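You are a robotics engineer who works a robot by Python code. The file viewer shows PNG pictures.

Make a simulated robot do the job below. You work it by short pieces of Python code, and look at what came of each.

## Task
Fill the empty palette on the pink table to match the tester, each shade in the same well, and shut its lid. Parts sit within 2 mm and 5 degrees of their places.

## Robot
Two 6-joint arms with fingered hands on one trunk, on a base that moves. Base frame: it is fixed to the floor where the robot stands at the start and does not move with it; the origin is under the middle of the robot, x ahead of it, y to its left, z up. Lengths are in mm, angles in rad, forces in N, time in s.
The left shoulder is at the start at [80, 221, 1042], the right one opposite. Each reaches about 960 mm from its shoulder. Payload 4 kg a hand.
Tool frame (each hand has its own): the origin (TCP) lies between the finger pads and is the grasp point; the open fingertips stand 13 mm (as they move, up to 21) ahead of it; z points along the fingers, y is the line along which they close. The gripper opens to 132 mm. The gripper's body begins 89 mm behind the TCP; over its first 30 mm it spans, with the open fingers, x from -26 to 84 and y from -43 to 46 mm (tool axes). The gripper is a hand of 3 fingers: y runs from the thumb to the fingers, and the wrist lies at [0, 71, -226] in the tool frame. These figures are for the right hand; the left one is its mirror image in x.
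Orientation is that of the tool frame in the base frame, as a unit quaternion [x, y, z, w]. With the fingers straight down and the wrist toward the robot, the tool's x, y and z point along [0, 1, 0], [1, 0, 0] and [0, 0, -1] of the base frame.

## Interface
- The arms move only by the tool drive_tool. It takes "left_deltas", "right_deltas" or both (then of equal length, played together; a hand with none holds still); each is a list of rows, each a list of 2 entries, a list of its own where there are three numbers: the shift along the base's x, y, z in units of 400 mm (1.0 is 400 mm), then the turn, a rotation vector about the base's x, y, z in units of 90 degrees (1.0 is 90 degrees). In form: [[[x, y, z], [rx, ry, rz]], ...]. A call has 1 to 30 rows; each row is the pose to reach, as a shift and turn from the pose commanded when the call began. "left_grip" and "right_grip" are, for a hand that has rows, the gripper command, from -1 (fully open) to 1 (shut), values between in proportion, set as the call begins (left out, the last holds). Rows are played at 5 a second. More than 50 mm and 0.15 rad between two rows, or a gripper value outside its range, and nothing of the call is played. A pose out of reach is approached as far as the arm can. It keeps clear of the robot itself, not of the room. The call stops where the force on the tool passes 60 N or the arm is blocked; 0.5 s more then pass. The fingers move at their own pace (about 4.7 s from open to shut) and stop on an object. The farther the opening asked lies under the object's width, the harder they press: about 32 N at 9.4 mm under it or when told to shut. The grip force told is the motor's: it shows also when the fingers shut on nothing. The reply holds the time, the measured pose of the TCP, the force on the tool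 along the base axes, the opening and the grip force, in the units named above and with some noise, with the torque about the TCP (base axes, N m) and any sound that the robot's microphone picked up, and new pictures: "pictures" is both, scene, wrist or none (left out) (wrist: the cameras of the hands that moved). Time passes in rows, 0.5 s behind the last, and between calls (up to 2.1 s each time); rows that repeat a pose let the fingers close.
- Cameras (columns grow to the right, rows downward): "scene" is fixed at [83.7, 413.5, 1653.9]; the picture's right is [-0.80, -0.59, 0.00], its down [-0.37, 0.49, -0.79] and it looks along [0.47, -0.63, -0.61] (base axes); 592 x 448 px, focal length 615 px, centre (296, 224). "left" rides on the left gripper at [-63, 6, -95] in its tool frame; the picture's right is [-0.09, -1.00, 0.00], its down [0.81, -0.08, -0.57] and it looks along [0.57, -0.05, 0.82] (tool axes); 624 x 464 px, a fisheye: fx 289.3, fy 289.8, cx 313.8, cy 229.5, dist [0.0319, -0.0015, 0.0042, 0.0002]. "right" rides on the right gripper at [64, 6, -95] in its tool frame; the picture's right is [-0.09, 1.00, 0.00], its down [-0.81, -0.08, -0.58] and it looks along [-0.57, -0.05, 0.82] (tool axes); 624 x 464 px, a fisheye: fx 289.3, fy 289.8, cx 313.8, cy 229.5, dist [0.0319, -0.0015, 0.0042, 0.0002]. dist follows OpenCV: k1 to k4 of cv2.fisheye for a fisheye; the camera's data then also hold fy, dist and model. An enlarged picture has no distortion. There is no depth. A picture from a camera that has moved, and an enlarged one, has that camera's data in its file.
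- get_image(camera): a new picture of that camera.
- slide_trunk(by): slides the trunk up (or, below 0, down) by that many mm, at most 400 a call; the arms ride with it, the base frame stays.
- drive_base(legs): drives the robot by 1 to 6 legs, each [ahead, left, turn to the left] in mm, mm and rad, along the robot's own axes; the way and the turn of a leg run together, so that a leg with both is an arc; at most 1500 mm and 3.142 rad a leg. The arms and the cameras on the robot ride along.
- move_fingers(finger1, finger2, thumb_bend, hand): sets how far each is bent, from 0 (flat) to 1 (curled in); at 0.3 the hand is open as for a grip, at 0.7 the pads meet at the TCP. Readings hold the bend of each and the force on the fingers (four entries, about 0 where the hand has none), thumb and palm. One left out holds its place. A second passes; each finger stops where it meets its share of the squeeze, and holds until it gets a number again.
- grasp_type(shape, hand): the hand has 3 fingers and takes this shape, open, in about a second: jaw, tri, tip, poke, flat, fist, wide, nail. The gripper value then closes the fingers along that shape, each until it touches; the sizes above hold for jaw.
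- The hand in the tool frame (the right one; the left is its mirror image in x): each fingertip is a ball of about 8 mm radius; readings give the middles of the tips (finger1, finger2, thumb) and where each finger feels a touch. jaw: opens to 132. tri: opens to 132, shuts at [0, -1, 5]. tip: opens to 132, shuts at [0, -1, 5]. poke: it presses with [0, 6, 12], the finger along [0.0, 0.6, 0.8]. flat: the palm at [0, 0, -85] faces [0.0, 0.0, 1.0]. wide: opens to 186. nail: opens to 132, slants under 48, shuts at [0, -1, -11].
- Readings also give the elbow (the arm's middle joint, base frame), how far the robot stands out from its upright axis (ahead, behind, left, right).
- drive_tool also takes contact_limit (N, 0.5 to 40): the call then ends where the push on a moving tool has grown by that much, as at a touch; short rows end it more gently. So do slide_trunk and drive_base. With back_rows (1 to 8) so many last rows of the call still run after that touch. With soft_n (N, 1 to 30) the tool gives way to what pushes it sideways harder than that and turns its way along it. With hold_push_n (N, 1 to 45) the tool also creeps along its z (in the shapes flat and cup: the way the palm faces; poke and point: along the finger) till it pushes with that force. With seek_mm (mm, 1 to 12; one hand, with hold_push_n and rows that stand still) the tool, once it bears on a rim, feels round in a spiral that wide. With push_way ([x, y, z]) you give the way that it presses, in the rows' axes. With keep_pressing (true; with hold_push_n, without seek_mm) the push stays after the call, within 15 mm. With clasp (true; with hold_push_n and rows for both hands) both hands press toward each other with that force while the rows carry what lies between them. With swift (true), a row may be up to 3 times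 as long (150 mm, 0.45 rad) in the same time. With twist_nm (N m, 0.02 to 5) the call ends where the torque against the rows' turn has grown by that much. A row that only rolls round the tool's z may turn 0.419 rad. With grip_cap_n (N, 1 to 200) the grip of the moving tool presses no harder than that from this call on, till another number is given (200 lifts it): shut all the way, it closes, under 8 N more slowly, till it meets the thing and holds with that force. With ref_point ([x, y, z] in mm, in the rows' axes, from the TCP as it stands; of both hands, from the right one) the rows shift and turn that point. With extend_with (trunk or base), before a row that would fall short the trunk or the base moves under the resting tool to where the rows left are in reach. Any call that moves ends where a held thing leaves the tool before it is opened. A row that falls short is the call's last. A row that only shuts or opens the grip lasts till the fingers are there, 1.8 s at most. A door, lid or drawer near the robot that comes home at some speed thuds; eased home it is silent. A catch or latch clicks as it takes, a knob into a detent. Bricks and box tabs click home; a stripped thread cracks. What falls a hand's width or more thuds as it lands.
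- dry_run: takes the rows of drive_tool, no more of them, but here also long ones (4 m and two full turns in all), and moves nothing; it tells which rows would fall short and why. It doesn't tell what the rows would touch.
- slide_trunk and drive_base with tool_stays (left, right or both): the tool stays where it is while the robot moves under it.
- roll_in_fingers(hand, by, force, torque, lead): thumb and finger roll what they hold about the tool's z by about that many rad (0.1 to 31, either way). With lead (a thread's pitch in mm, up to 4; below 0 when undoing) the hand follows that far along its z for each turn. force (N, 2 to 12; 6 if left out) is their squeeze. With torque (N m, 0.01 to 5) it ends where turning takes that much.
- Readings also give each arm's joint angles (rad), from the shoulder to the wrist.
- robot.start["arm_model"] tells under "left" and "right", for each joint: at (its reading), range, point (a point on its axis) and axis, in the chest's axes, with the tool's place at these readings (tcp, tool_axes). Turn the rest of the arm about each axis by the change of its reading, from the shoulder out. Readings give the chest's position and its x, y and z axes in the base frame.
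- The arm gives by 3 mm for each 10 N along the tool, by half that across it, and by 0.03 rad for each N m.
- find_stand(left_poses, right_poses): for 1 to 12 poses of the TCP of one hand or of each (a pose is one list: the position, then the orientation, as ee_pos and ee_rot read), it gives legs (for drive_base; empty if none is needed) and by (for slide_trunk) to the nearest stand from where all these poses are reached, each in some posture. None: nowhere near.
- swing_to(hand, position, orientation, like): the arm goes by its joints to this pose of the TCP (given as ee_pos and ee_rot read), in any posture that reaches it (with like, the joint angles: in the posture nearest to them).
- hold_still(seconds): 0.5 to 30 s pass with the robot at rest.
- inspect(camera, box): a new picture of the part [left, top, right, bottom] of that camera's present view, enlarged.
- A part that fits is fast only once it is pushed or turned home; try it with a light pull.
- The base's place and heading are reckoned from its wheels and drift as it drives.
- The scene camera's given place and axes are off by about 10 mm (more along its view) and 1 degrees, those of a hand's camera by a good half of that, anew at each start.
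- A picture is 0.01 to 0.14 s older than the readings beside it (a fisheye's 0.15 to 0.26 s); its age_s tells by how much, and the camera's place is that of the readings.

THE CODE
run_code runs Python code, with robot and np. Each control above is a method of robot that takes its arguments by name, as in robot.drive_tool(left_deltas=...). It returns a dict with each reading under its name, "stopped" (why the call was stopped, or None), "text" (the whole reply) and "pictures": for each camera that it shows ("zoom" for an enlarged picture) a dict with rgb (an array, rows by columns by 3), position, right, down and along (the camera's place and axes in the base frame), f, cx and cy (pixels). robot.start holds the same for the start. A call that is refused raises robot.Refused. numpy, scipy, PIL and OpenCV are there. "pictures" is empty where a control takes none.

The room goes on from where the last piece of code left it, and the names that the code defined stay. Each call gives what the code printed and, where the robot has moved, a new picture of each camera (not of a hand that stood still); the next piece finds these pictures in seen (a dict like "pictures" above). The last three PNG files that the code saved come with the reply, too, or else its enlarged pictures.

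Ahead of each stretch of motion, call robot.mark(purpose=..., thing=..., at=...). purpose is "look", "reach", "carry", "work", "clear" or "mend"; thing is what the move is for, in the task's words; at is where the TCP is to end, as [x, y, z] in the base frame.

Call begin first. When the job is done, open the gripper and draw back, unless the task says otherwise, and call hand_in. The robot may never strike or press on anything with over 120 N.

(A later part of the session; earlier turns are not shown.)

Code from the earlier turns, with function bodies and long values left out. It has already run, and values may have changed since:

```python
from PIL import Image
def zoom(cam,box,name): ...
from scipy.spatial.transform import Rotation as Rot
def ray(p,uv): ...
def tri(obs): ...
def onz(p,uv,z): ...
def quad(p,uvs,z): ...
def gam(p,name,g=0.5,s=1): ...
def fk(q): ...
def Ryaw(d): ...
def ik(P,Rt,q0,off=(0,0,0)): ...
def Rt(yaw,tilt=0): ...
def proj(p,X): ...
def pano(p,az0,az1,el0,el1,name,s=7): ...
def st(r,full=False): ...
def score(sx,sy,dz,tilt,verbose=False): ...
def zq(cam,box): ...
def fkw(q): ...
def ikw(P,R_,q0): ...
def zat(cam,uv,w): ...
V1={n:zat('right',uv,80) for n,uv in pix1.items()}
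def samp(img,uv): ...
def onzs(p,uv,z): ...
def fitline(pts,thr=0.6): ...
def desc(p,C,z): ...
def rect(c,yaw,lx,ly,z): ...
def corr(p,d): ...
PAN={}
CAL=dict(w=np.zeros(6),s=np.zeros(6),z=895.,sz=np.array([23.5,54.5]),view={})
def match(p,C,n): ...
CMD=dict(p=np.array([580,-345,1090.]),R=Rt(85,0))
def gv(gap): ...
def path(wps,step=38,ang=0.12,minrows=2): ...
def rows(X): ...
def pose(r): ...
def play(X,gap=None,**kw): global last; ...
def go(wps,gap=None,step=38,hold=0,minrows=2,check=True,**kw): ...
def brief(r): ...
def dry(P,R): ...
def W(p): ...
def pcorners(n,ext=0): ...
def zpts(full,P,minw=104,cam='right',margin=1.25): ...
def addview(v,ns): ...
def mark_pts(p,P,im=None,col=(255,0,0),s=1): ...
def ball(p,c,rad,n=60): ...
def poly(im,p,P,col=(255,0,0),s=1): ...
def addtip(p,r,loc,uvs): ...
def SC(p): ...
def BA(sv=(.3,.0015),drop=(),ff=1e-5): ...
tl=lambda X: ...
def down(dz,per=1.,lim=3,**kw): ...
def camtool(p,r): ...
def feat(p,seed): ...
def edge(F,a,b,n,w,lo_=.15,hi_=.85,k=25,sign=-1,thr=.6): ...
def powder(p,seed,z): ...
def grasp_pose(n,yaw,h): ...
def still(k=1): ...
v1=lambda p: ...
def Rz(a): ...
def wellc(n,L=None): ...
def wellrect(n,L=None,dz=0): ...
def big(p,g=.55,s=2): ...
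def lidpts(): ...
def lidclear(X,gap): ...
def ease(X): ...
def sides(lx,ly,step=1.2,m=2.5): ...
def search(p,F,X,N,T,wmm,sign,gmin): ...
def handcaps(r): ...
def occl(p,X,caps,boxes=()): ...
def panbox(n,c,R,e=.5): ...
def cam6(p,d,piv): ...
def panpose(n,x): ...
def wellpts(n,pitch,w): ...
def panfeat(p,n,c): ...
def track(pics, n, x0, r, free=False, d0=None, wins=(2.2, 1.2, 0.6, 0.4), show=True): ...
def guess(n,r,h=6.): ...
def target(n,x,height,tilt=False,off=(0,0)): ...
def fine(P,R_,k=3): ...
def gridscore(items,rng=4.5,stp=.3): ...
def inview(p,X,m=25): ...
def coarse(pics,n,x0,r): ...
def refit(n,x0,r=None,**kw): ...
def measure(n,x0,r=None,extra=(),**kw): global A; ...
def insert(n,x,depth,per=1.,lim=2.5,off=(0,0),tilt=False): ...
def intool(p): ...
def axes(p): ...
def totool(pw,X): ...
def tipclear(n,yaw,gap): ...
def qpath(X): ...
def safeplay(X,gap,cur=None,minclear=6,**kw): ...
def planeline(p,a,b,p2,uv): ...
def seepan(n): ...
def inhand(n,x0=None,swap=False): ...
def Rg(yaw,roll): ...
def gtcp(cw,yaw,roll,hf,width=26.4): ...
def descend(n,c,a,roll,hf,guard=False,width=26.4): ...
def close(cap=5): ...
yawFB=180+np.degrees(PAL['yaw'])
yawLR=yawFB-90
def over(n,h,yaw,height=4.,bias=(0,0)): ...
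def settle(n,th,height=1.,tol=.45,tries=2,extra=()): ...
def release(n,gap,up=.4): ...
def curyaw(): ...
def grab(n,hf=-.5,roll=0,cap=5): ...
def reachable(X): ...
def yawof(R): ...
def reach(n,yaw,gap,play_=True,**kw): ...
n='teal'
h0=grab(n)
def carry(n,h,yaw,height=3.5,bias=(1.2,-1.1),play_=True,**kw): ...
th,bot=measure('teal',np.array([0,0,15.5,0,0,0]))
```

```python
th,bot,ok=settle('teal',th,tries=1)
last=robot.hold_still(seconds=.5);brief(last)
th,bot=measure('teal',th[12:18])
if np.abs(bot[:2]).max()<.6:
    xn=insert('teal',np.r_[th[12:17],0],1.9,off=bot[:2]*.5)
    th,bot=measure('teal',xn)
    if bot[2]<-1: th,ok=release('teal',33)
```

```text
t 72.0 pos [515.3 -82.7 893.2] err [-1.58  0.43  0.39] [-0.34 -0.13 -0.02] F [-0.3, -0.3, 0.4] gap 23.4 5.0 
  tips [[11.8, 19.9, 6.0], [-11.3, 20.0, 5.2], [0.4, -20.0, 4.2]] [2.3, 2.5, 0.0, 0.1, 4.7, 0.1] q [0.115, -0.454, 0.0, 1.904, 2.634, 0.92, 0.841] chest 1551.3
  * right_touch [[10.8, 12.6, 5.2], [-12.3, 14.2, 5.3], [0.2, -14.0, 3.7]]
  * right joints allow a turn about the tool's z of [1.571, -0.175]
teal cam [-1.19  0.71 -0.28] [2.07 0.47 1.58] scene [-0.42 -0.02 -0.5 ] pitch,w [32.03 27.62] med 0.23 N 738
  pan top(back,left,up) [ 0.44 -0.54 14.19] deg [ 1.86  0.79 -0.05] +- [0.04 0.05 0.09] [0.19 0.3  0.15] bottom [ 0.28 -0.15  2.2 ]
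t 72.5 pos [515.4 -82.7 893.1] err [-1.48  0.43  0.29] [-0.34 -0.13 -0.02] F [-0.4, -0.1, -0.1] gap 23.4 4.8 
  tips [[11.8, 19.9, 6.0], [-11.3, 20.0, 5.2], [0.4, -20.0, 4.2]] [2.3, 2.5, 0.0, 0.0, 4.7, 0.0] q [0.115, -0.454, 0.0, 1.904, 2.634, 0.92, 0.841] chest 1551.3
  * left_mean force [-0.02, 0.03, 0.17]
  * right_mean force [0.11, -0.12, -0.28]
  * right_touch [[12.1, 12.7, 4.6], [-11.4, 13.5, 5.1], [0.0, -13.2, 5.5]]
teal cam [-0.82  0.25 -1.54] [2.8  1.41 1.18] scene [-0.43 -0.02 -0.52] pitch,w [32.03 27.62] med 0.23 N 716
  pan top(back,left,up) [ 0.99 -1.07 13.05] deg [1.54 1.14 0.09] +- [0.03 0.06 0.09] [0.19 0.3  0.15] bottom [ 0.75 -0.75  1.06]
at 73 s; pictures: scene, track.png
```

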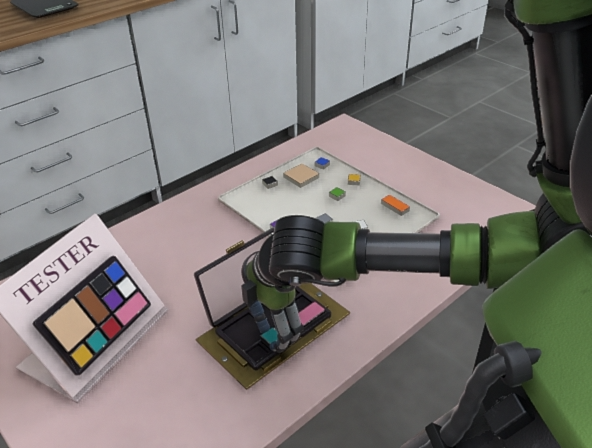

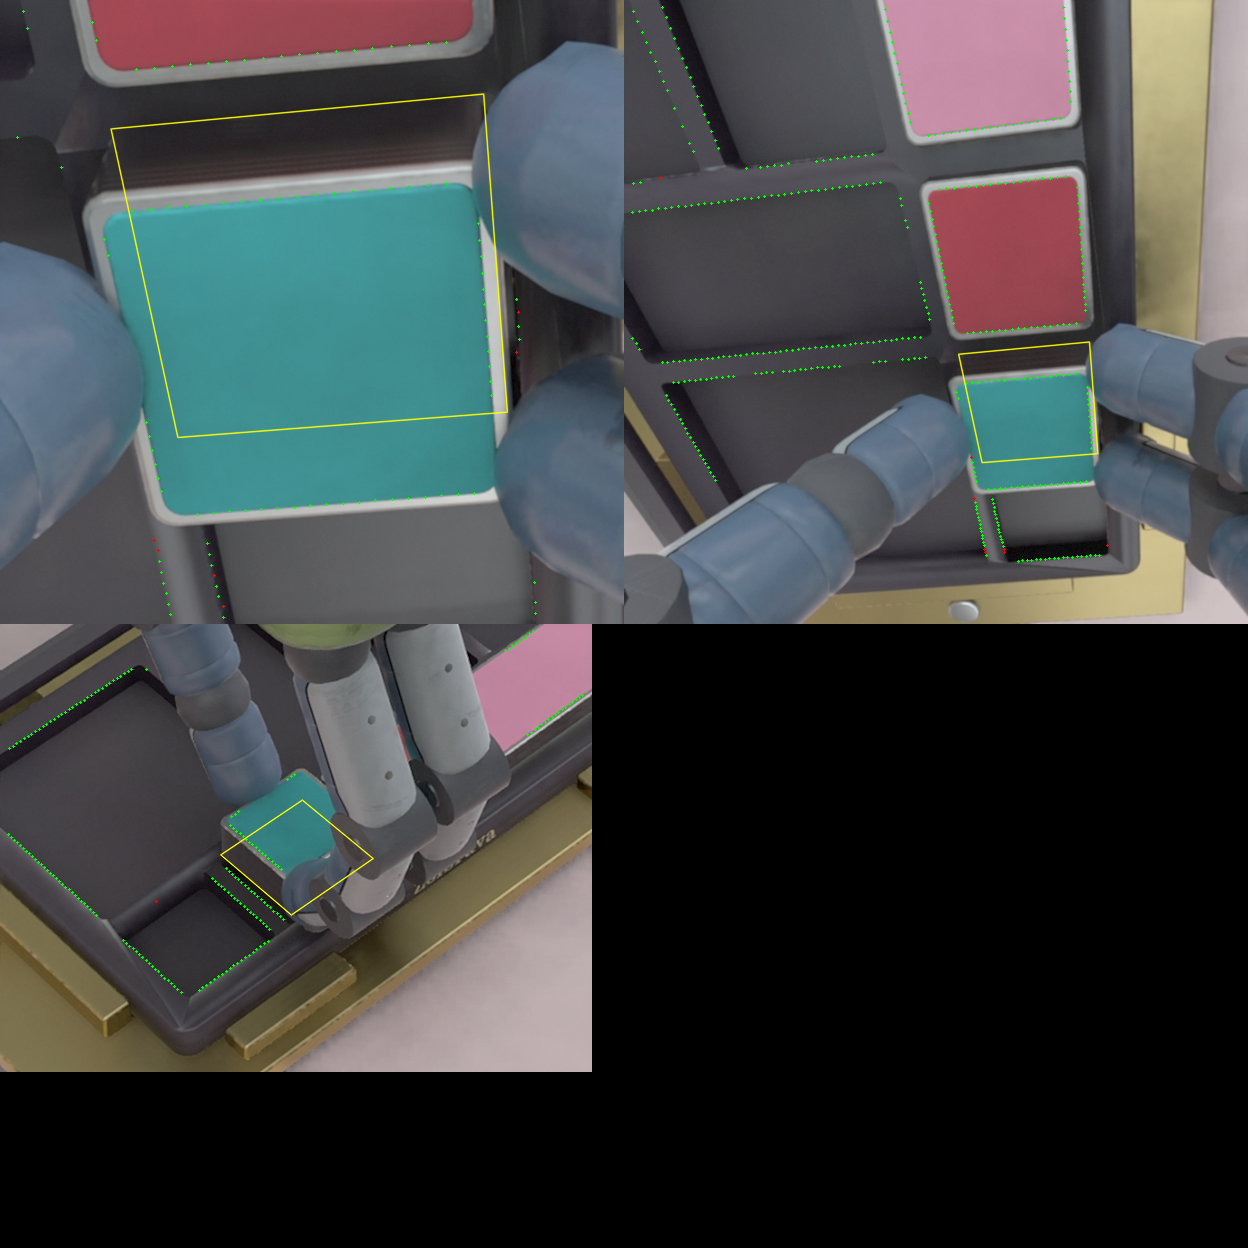

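```python
def rest(t=.5):
    global last
    last=robot.hold_still(seconds=t);return last
def insert(n,x,depth,per=1.,lim=2.5,off=(0,0),tilt=False):
    x=np.array(x)
    if abs(x[5])<.006: x[5]=0
    P,R_,xn=target(n,x,-depth,tilt,off);dz=CMD['p'][2]-P[2];h=dz-depth
    z1=max(0,h-1.5);k=max(2,int(np.ceil((dz-z1)/per)))
    zs=np.r_[z1,z1+(dz-z1)*np.arange(1,k+1)/k]
    X=np.tile(np.r_[P,Rot.from_matrix(R_@CMD['R'].T).as_rotvec()],(len(zs),1));X[:,2]=CMD['p'][2]-zs
    r=play(X,contact_limit=lim);brief(r)
    if r['stopped']: xn[2]+=CMD['p'][2]-P[2]
    return xn
xn=insert('teal',th[12:18],1.9)
th,bot=measure('teal',xn)
if bot[2]<-1: th,ok=release('teal',33)
```

```text
t 73.7 pos [516.7 -83.5 890.7] err [ 0.42 -1.24  0.84] [-0.34 -0.13 -0.02] F [-0.8, -0.3, 0.2] gap 23.4 5.0 
  tips [[11.8, 19.9, 6.0], [-11.3, 20.0, 5.2], [0.4, -20.0, 4.2]] [2.4, 2.4, 0.0, 0.0, 4.7, 0.1] q [0.11, -0.454, 0.0, 1.894, 2.628, 0.915, 0.852] chest 1551.3
  * right_touch [[10.7, 12.6, 4.7], [-11.7, 13.8, 5.6], [-0.3, -13.0, 5.8]]
  * right joints allow a turn about the tool's z of [1.745, -0.175]
teal cam [-0.58  1.32  0.91] [ 2.92  1.13 -0.73] scene [-0.54  0.06 -0.35] pitch,w [32.03 27.62] med 0.22 N 690
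  pan top(back,left,up) [ 0.25 -0.42 10.2 ] deg [ 1.96  0.76 -0.1 ] +- [0.04 0.06 0.09] [0.19 0.34 0.17] bottom [ 0.09 -0.01 -1.79]
t 74.7 pos [516.7 -83.4 890.7] err [ 0.42 -1.14  0.44] [-0.34 -0.13 -0.02] F [0.6, -0.4, 0.6] gap 31.1 0.1 
  tips [[12.0, 24.1, 5.8], [-12.2, 24.0, 4.7], [-0.1, -25.5, 4.3]] [0.0, 0.0, 0.0, 0.0, 0.0, 0.0] q [0.11, -0.454, 0.0, 1.894, 2.627, 0.915, 0.852] chest 1551.3
  * right joints allow a turn about the tool's z of [1.745, -0.175]
teal cam [-0.73  1.39  0.18] [ 2.74  1.   -0.66] scene [-0.37 -0.05 -0.6 ] pitch,w [32.03 27.62] med 0.28 N 780
  pan top(back,left,up) [0.18 0.19 5.75] deg [ 0.29  0.45 -0.15] +- [0.03 0.05 0.09] [0.17 0.29 0.12] bottom [ 0.09  0.25 -6.25]
seated
at 75 s; pictures: scene, right, track.png
```

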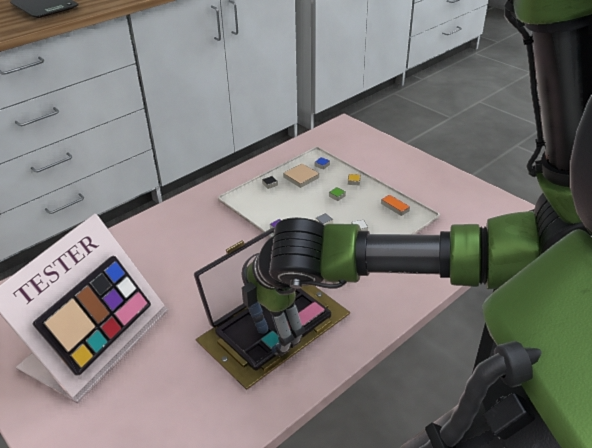

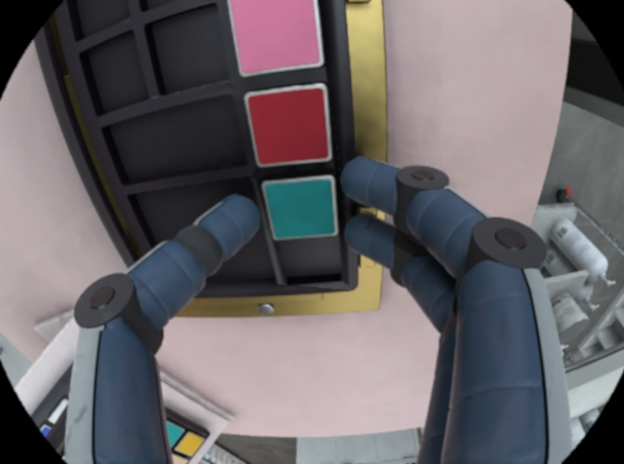

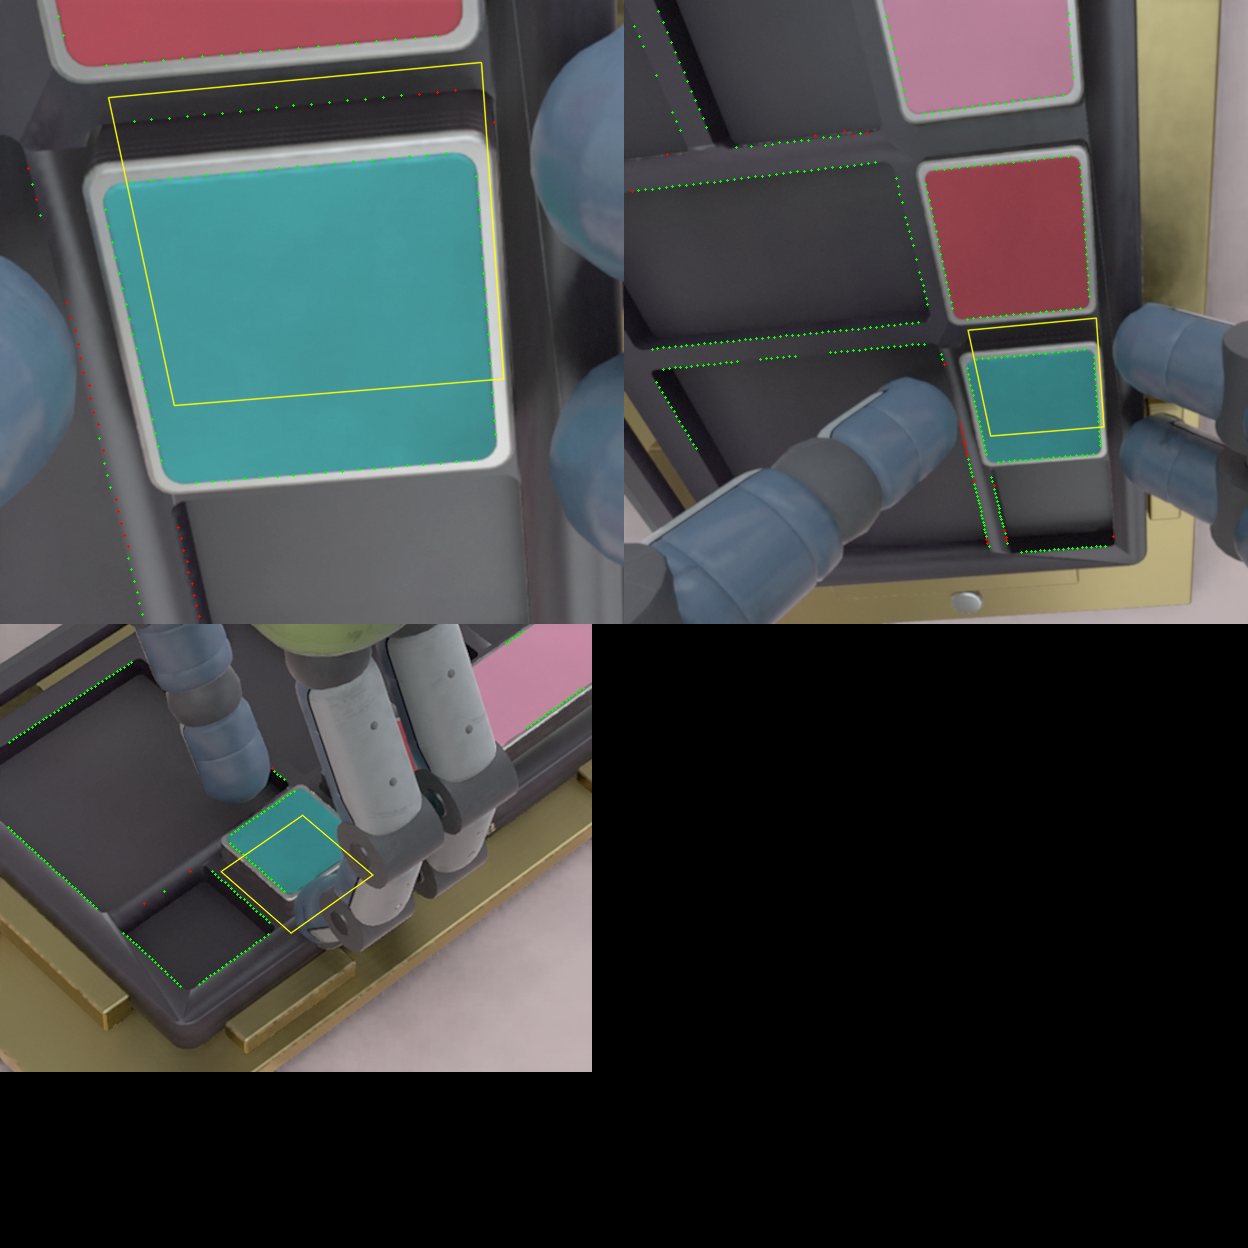

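```python
n='yellow';r=reach(n,90+np.degrees(PAN[n][2]),35)
rest()
h0=grab(n)
```

```text
rows 23 lid clearance 31.3 every row is in reach
t 80.4 pos [ 663.1 -555.6  894.7] err [ 0.25  0.43 -0.55] [-0.11  0.44 -0.21] F [-0.2, -0.5, 0.2] gap 33.2 0.1 
  tips [[11.3, 24.8, 5.6], [-11.8, 25.5, 4.8], [-0.2, -26.4, 5.5]] [0.0, 0.0, 0.0, 0.1, 0.0, 0.0] q [1.297, 0.358, 0.0, 1.054, 2.82, 0.771, 0.501] chest 1552.4
  * right joints allow a turn about the tool's z of [1.396, 0.0]
yellow seen at [0.91 0.98] 0.02 0.64 N 108 / 108 in tool [-0.8  -0.06 18.34] -0.23
shift [  0.73   0.33 -13.74]
t 81.9 pos [ 662.5 -557.   881. ] err [-1.08 -1.29 -0.5 ] [-0.    0.47  0.07] F [-0.8, 0.5, -0.4] gap 33.2 0.0 
  tips [[11.3, 24.8, 5.6], [-11.8, 25.5, 4.8], [-0.2, -26.4, 5.5]] [0.1, 0.0, 0.0, 0.0, 0.0, 0.1] q [1.297, 0.375, 0.0, 0.986, 2.81, 0.723, 0.513] chest 1552.4
  * right joints allow a turn about the tool's z of [1.222, 0.0]
t 83.1 pos [ 662.3 -556.8  880.7] err [-1.28 -1.09 -0.8 ] [-0.    0.47  0.07] F [-0.1, 0.3, -0.3] gap 23.1 5.0 
  tips [[11.6, 19.9, 5.7], [-11.7, 20.6, 4.5], [-0.5, -19.5, 3.1]] [2.9, 2.1, 0.0, 0.0, 5.0, 0.0] q [1.297, 0.375, 0.0, 0.986, 2.81, 0.723, 0.513] chest 1552.4
  * left_mean force [-0.07, -0.07, -0.12]
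  * right_mean force [-0.05, 0.13, -0.09]
  * right_touch [[11.2, 14.6, 6.3], [-11.8, 14.7, 4.8], [-0.3, -12.7, 4.7]]
  * right joints allow a turn about the tool's z of [1.222, 0.0]
in hand [ 0.14 -0.21  4.23] [ 0.52 -0.26 -1.53] 111
at 83 s; pictures: scene, right, pan.png, a.png
```

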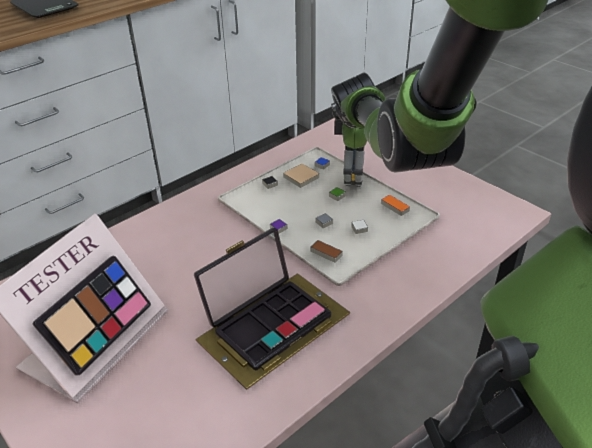

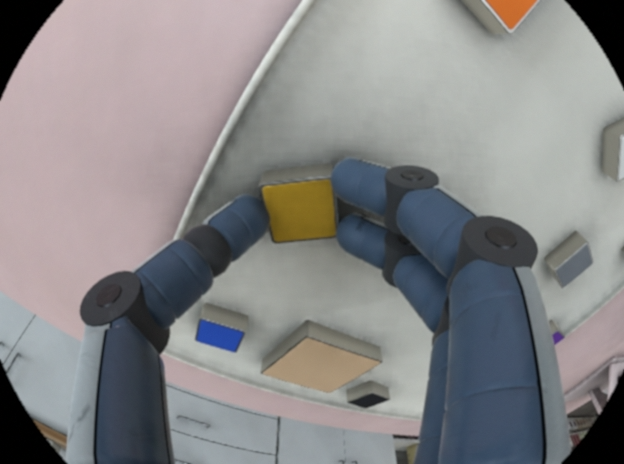

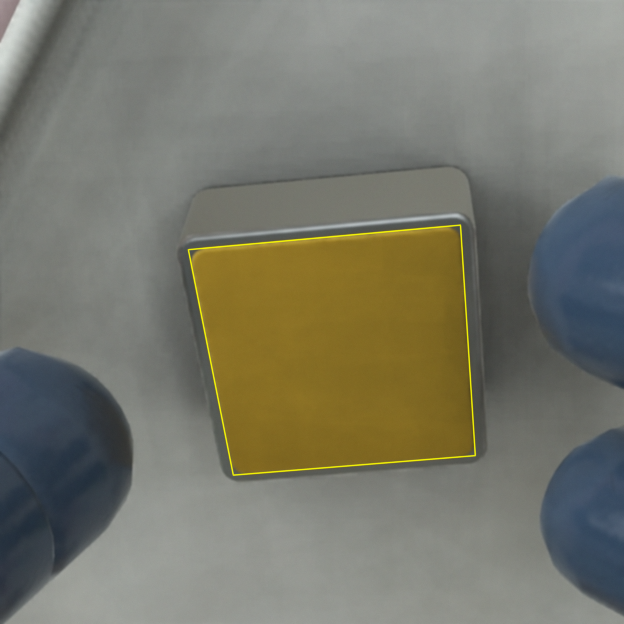

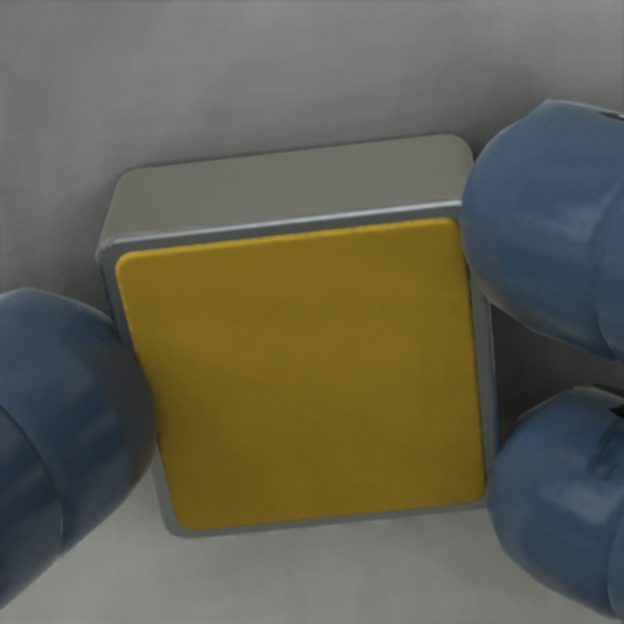

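```python
r=carry('yellow',h0,yawFB,height=3)
rest()
h1,pb=inhand('yellow',h0)
th,bot=measure('yellow',np.array([0,0,15.,0,0,0]))
```

```text
rows 24 lid clearance 28.9 every row is in reach
t 89.1 pos [522.6 -49.9 894.9] err [ 0.44 -0.17 -0.03] [-0.16  0.02 -0.34] F [0.0, -0.3, 0.2] gap 22.7 5.1 
  tips [[11.7, 19.0, 5.2], [-12.0, 20.0, 5.6], [-0.3, -21.2, 3.8]] [2.6, 2.5, 0.0, 0.1, 5.1, 0.0] q [-0.012, -0.398, 0.0, 1.871, 2.574, 1.014, 0.972] chest 1551.9
  * right_touch [[11.1, 12.9, 5.9], [-12.1, 13.3, 4.6], [0.4, -13.9, 4.2]]
  * right joints allow a turn about the tool's z of [1.571, -0.349]
in hand [ 0.04 -0.67  4.45] [-1.18 -0.93 -1.35] 115
yellow cam [-1.03  1.34  0.98] [-0.77  2.04 -0.58] scene [-0.14 -0.21 -0.95] pitch,w [32.03 27.62] med 0.26 N 661
  pan top(back,left,up) [ 1.04 -0.17 14.78] deg [ 0.44  1.09 -0.46] +- [0.05 0.06 0.1 ] [0.21 0.36 0.17] bottom [ 0.82 -0.07  2.78]
at 90 s; pictures: scene, right, track.png
```

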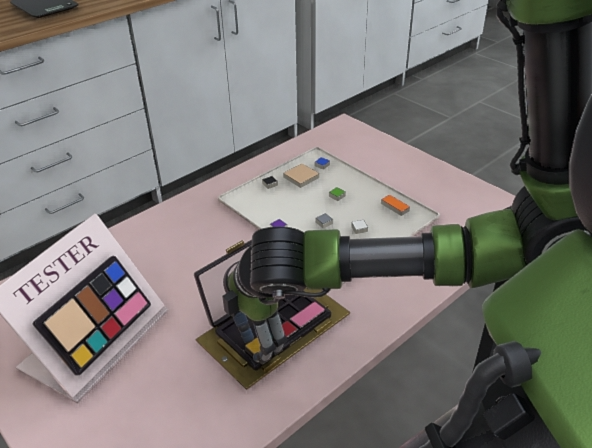

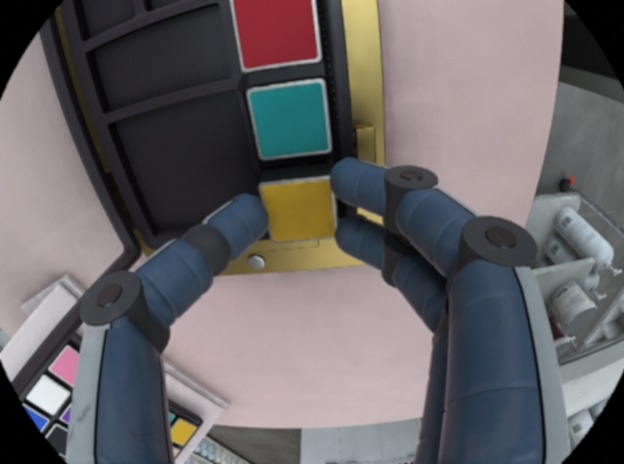

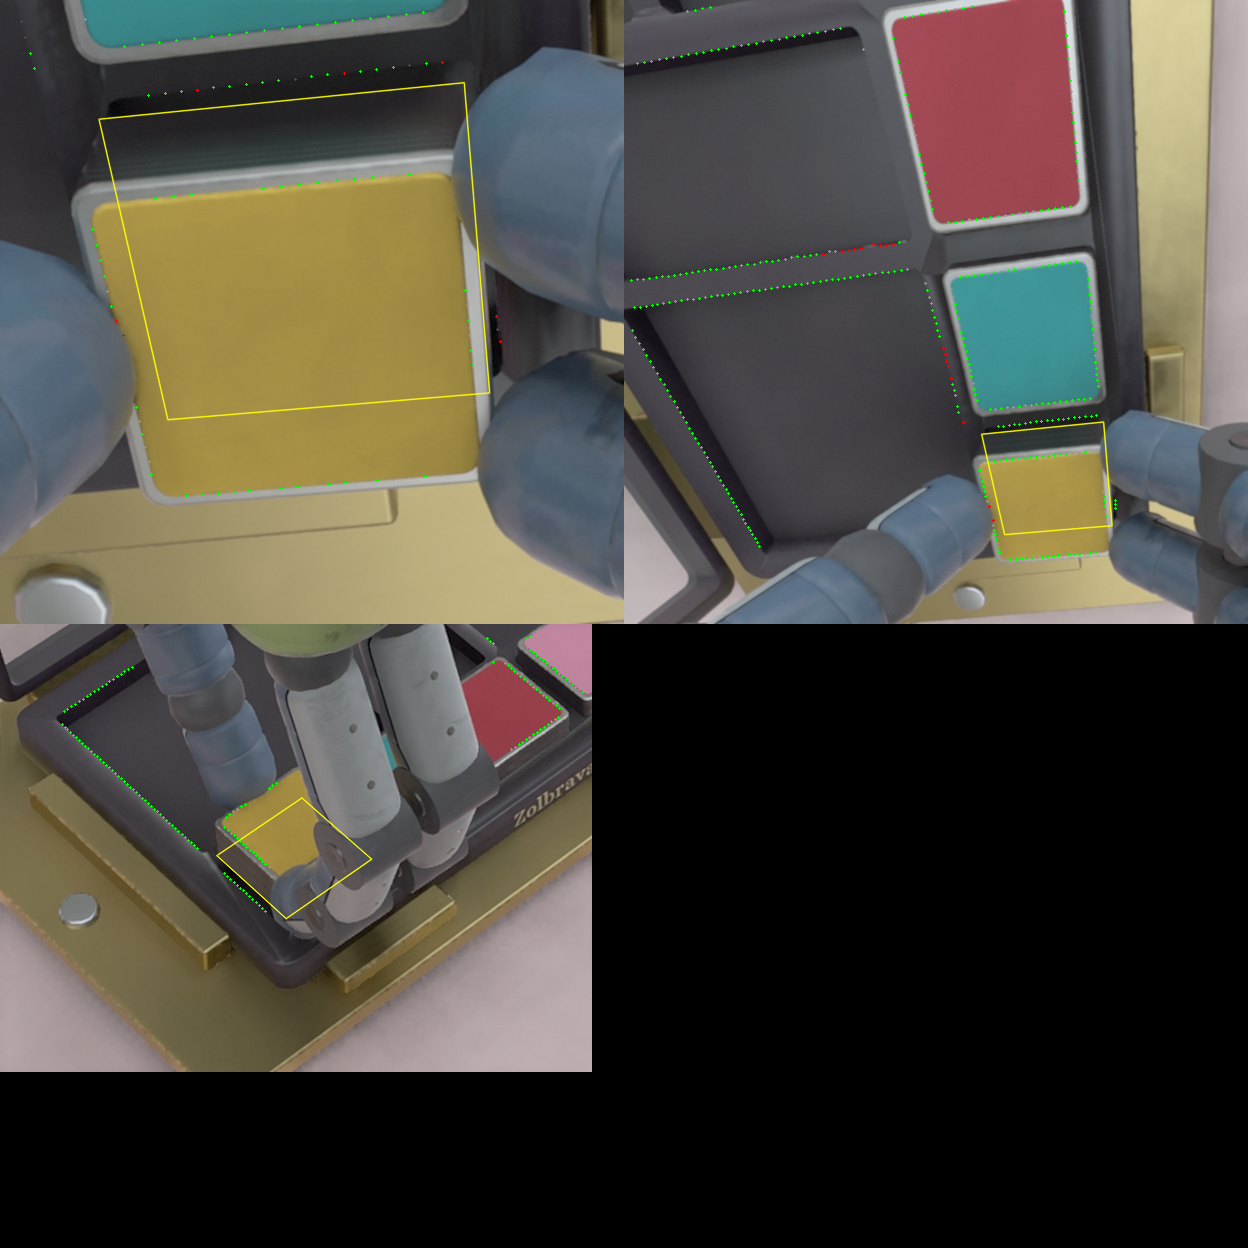

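```python
xn=insert('yellow',th[12:18],1.9)
th,bot=measure('yellow',xn)
if bot[2]<-1: th,ok=release('yellow',33)
```

```text
t 90.8 pos [522.8 -49.7 891.6] err [ 1.43 -0.19  1.35] [-0.34 -0.13 -0.31] F [0.2, -0.4, 0.1] gap 22.7 5.2 
  tips [[11.7, 19.0, 5.2], [-12.0, 20.0, 5.6], [-0.3, -21.2, 3.8]] [2.7, 2.4, 0.0, 0.0, 5.0, 0.0] q [-0.012, -0.398, 0.0, 1.861, 2.574, 1.002, 0.97] chest 1551.9
  * right_touch [[10.9, 12.8, 4.0], [-11.4, 12.8, 4.9], [0.1, -14.2, 4.5]]
  * right joints allow a turn about the tool's z of [1.571, -0.349]
yellow cam [-0.5   0.61  0.82] [-1.84  1.86  0.3 ] scene [-0.09 -0.2  -0.92] pitch,w [32.03 27.62] med 0.28 N 631
  pan top(back,left,up) [ 0.52  0.41 11.23] deg [0.88 1.13 0.08] +- [0.05 0.06 0.1 ] [0.22 0.41 0.21] bottom [ 0.28  0.6  -0.76]
at 91 s; pictures: scene, right, track.png
```

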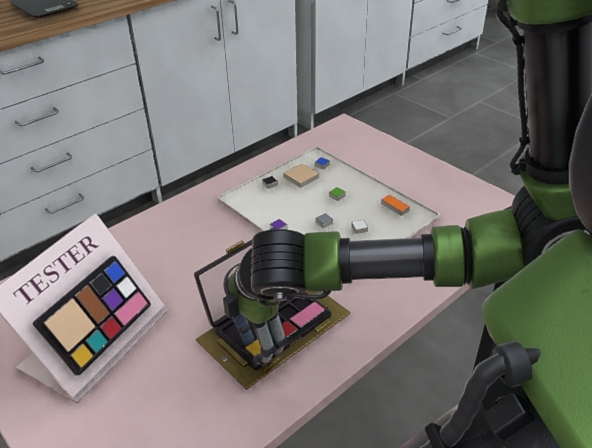

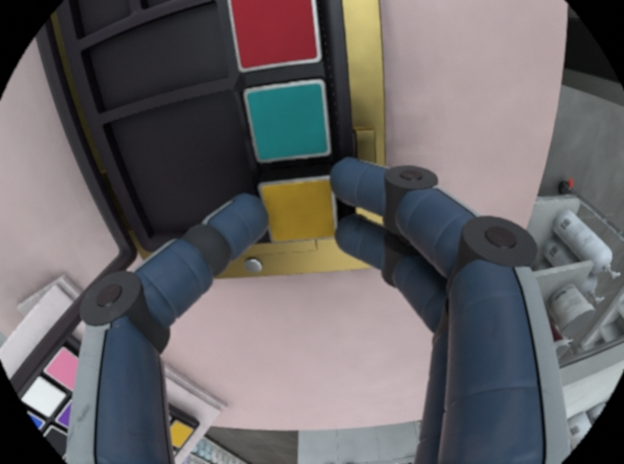

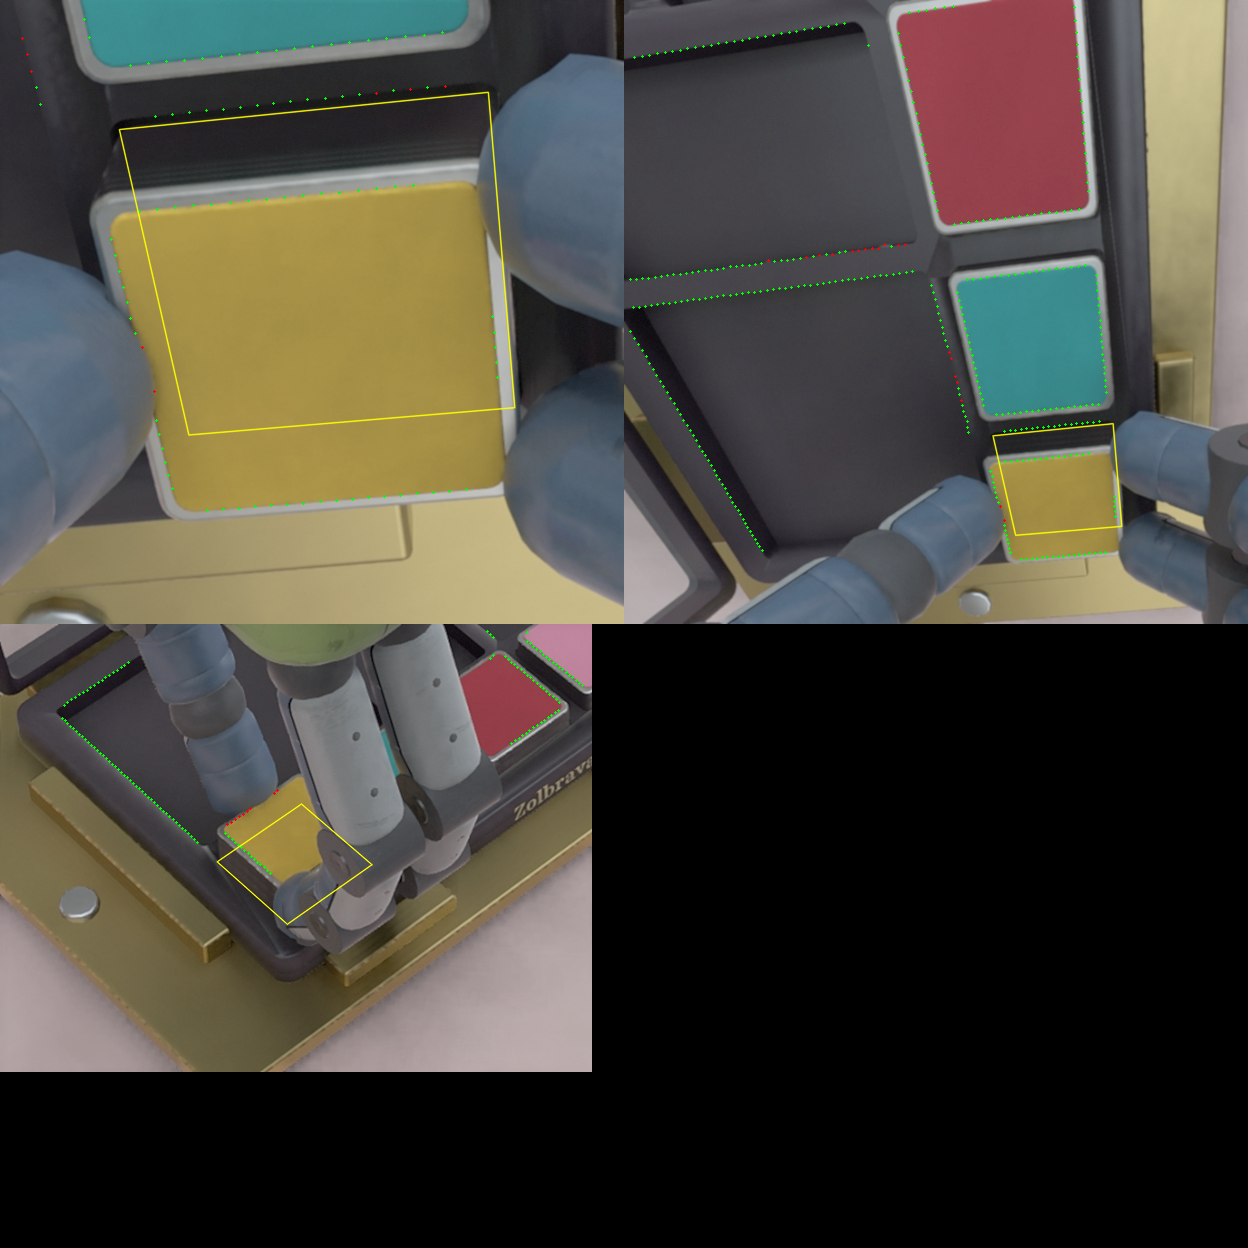

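```python
th,ok=release('yellow',33)
chest=np.array(last['chest position']);chest0=chest.copy()
qs=[0.9,.1,0,1.5,2.4,1.5,1.5]
for dz in (30,0,-30,-50,-70):
    chest=chest0+[0,0,dz];print('dz',dz)
    for n in ('black','blue','beige'):
        q,c=ikw(np.r_[PAN[n][:2],881],Rt(90+np.degrees(PAN[n][2])),qs);print('   pick',n,q[3].round(2),round(c,1),end='')
    print()
    for n,roll in (('black',0),('blue',8),('brown',-7),('beige',-3.5)):
        print('   put',n,[ikw(wellc(n)+[0,0,h],Rg(yawLR,ro),qs)[0][5].round(2).item() for h,ro in ((22,roll),(45,0))],end='')
    print()
chest=chest0
for yaw in (-11.4,78.6,168.6): print(yaw,ikw(np.r_[PAN['purple'][:2],881],Rt(yaw),qs),ikw(np.r_[PAN['purple'][:2],910],Rt(yaw),qs))
```

```text
t 91.7 pos [522.9 -49.7 891.6] err [ 1.53 -0.19  0.95] [-0.34 -0.13 -0.31] F [0.4, 0.4, -0.2] gap 31.3 0.0 
  tips [[12.2, 24.4, 6.3], [-11.6, 23.7, 4.8], [-0.6, -26.3, 5.4]] [0.1, 0.1, 0.1, 0.0, 0.0, 0.1] q [-0.012, -0.396, 0.0, 1.861, 2.574, 1.002, 0.97] chest 1551.9
  * right joints allow a turn about the tool's z of [1.571, -0.349]
yellow cam [-0.71  0.75 -0.08] [0.65 2.77 0.69] scene [-0.25 -0.09 -0.82] pitch,w [32.03 27.62] med 0.24 N 640
  pan top(back,left,up) [ 0.5  -0.03  5.71] deg [ 0.34  0.19 -0.34] +- [0.04 0.05 0.09] [0.19 0.31 0.13] bottom [ 0.46  0.04 -6.29]
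seated
dz 30
   pick black 0.21 1124.4   pick blue 0.21 901.2   pick beige 0.21 495.9
   put black [1.72, 1.78]   put blue [1.59, 1.72]   put brown [1.86, 1.84]   put beige [1.89, 1.91]
dz 0
   pick black 0.21 506.5   pick blue 0.21 339.8   pick beige 0.21 117.0
   put black [1.8, 1.85]   put blue [1.67, 1.79]   put brown [1.93, 1.91]   put beige [1.96, 1.98]
dz -30
   pick black 0.21 147.5   pick blue 0.21 57.2   pick beige 0.21 0.0
   put black [1.86, 1.92]   put blue [1.74, 1.86]   put brown [2.0, 1.98]   put beige [2.01, 2.01]
dz -50
   pick black 0.21 31.5   pick blue 0.21 0.5   pick beige 0.57 0.0
   put black [1.91, 1.96]   put blue [1.79, 1.9]   put brown [2.01, 2.01]   put beige [2.01, 2.01]
dz -70
   pick black 0.32 0.0   pick blue 0.54 0.0   pick beige 0.71 0.0
   put black [1.96, 2.01]   put blue [1.84, 1.95]   put brown [2.01, 2.01]   put beige [2.01, 2.01]
-11.4 (array([0.88, 0.49, 0.  , 0.82, 2.86, 1.99, 2.9 ]), np.float64(1762.1247099852153)) (array([0.89, 0.51, 0.  , 0.82, 2.86, 2.01, 2.9 ]), np.float64(1675.8666663060624))
78.6 (array([0.78, 0.25, 0.  , 1.16, 2.44, 1.44, 1.66]), np.float64(1.307870648874739e-25)) (array([0.78, 0.23, 0.  , 1.27, 2.44, 1.51, 1.6 ]), np.float64(3.6889899793996534e-26))
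168.6 (array([0.79, 0.05, 0.  , 1.37, 2.86, 0.71, 0.17]), np.float64(2163.11589157695)) (array([0.78, 0.03, 0.  , 1.48, 2.86, 0.8 , 0.16]), np.float64(2409.7802109966065))
at 92 s; pictures: scene, right, track.png
```

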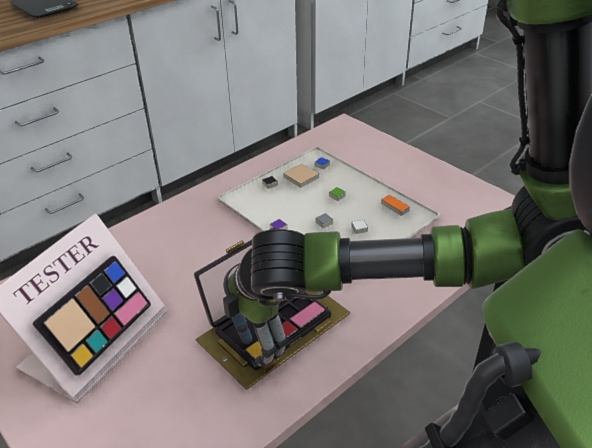

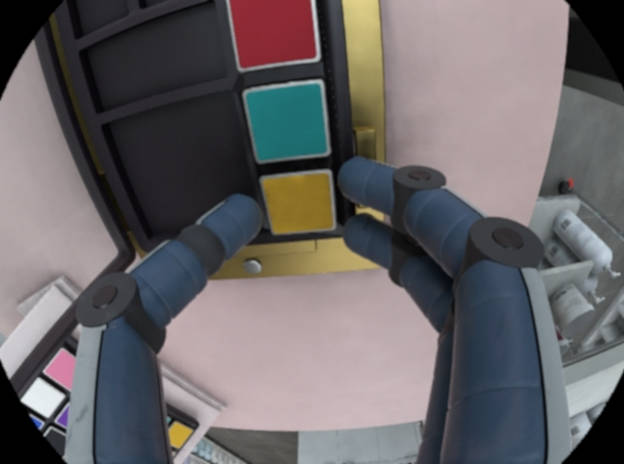

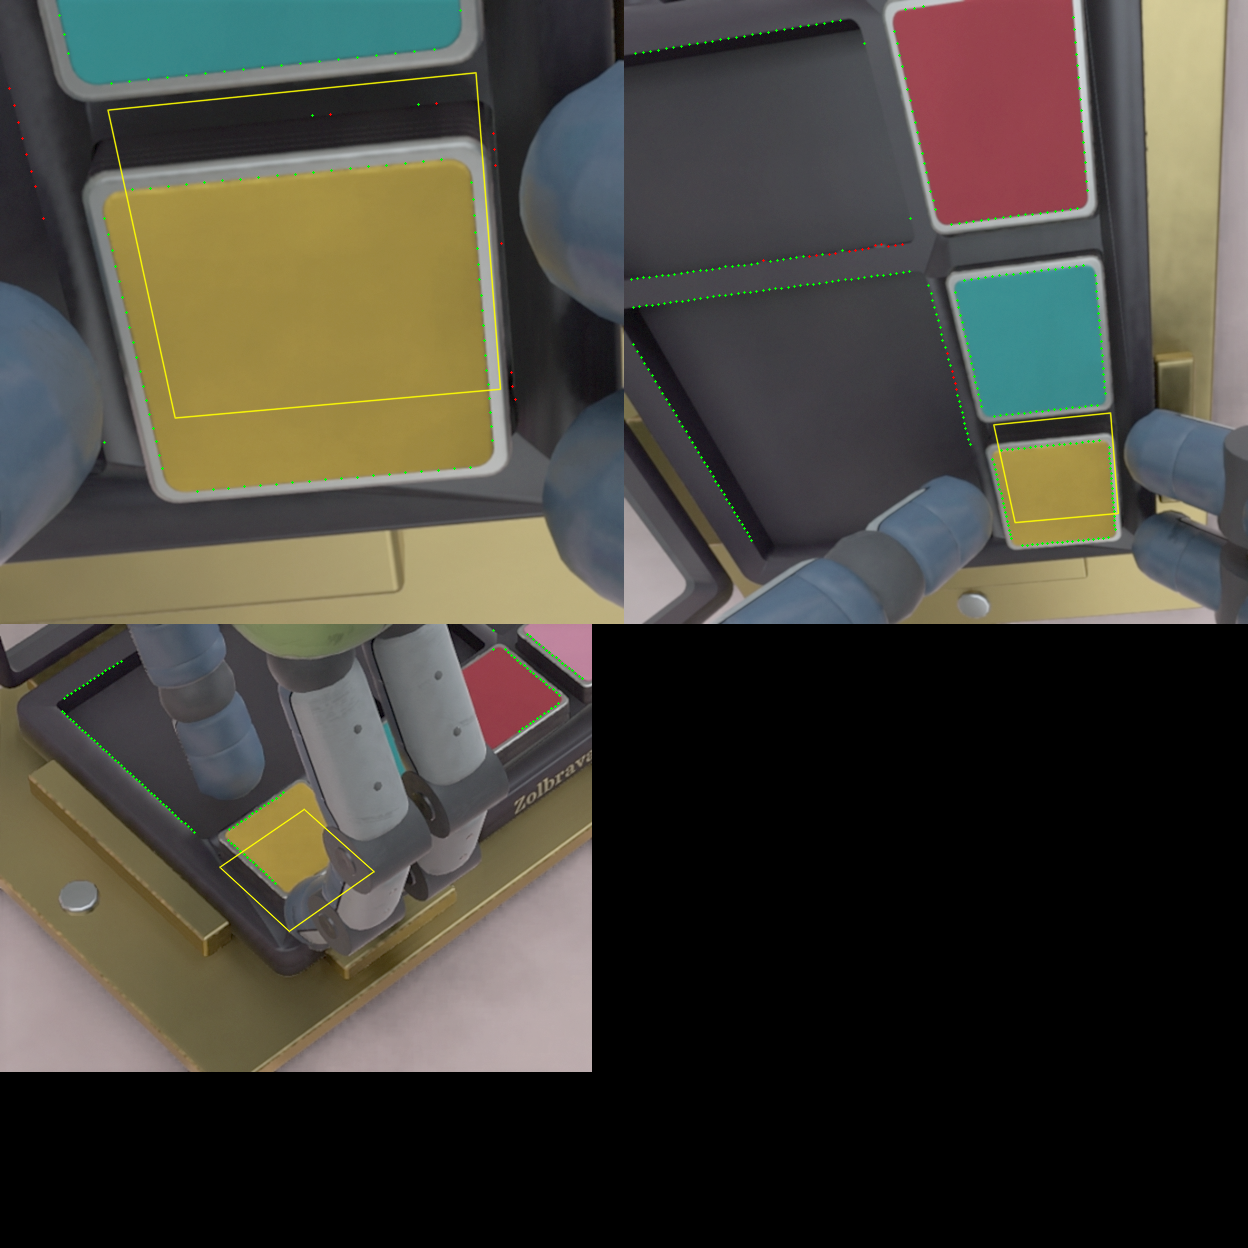

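```python
n='purple';yaw=90+np.degrees(PAN[n][2])
for uv in ((505,100),(476,350),(452,560)):
    print(Rt(yaw).T@(onz(v1(V1['purple']),uv,870)-np.r_[PAN[n][:2],876]))
r=reach(n,yaw,33)
rest();c,a=seepan(n)
p=zat('right',(355,185),150);pw=W(p);im=big(p,.9,2);cen=np.r_[PAN[n][:2],870]
for y in (20,25,30): poly(im,pw,np.array([cen+Rt(yaw)@[x,y,0] for x in (-40,40)]),(255,0,0),2)
poly(im,pw,pcorners(n),(255,255,0),2);Image.fromarray(im).save('a.png')
```

```text
[37.47 26.99  6.  ]
[-5.13 27.94  6.  ]
[-46.29  28.91   6.  ]
rows 20 lid clearance 18.3 every row is in reach
t 96.2 pos [ 698.7 -328.4  895.1] err [ 1.33 -0.9  -0.15] [-0.31  0.38  0.17] F [-0.9, 0.2, -0.4] gap 31.7 0.1 
  tips [[12.2, 24.4, 6.3], [-11.6, 23.7, 4.8], [-0.6, -26.3, 5.4]] [0.0, 0.0, 0.0, 0.0, 0.0, 0.0] q [0.78, 0.239, 0.0, 1.22, 2.436, 1.473, 1.621] chest 1553.6
  * right joints allow a turn about the tool's z of [1.222, -1.047]
purple seen at [0.33 0.25] 0.09 0.64 N 108 / 108 in tool [ 0.92  0.78 17.59] 0.02
at 97 s; pictures: scene, right, pan.png, a.png
```

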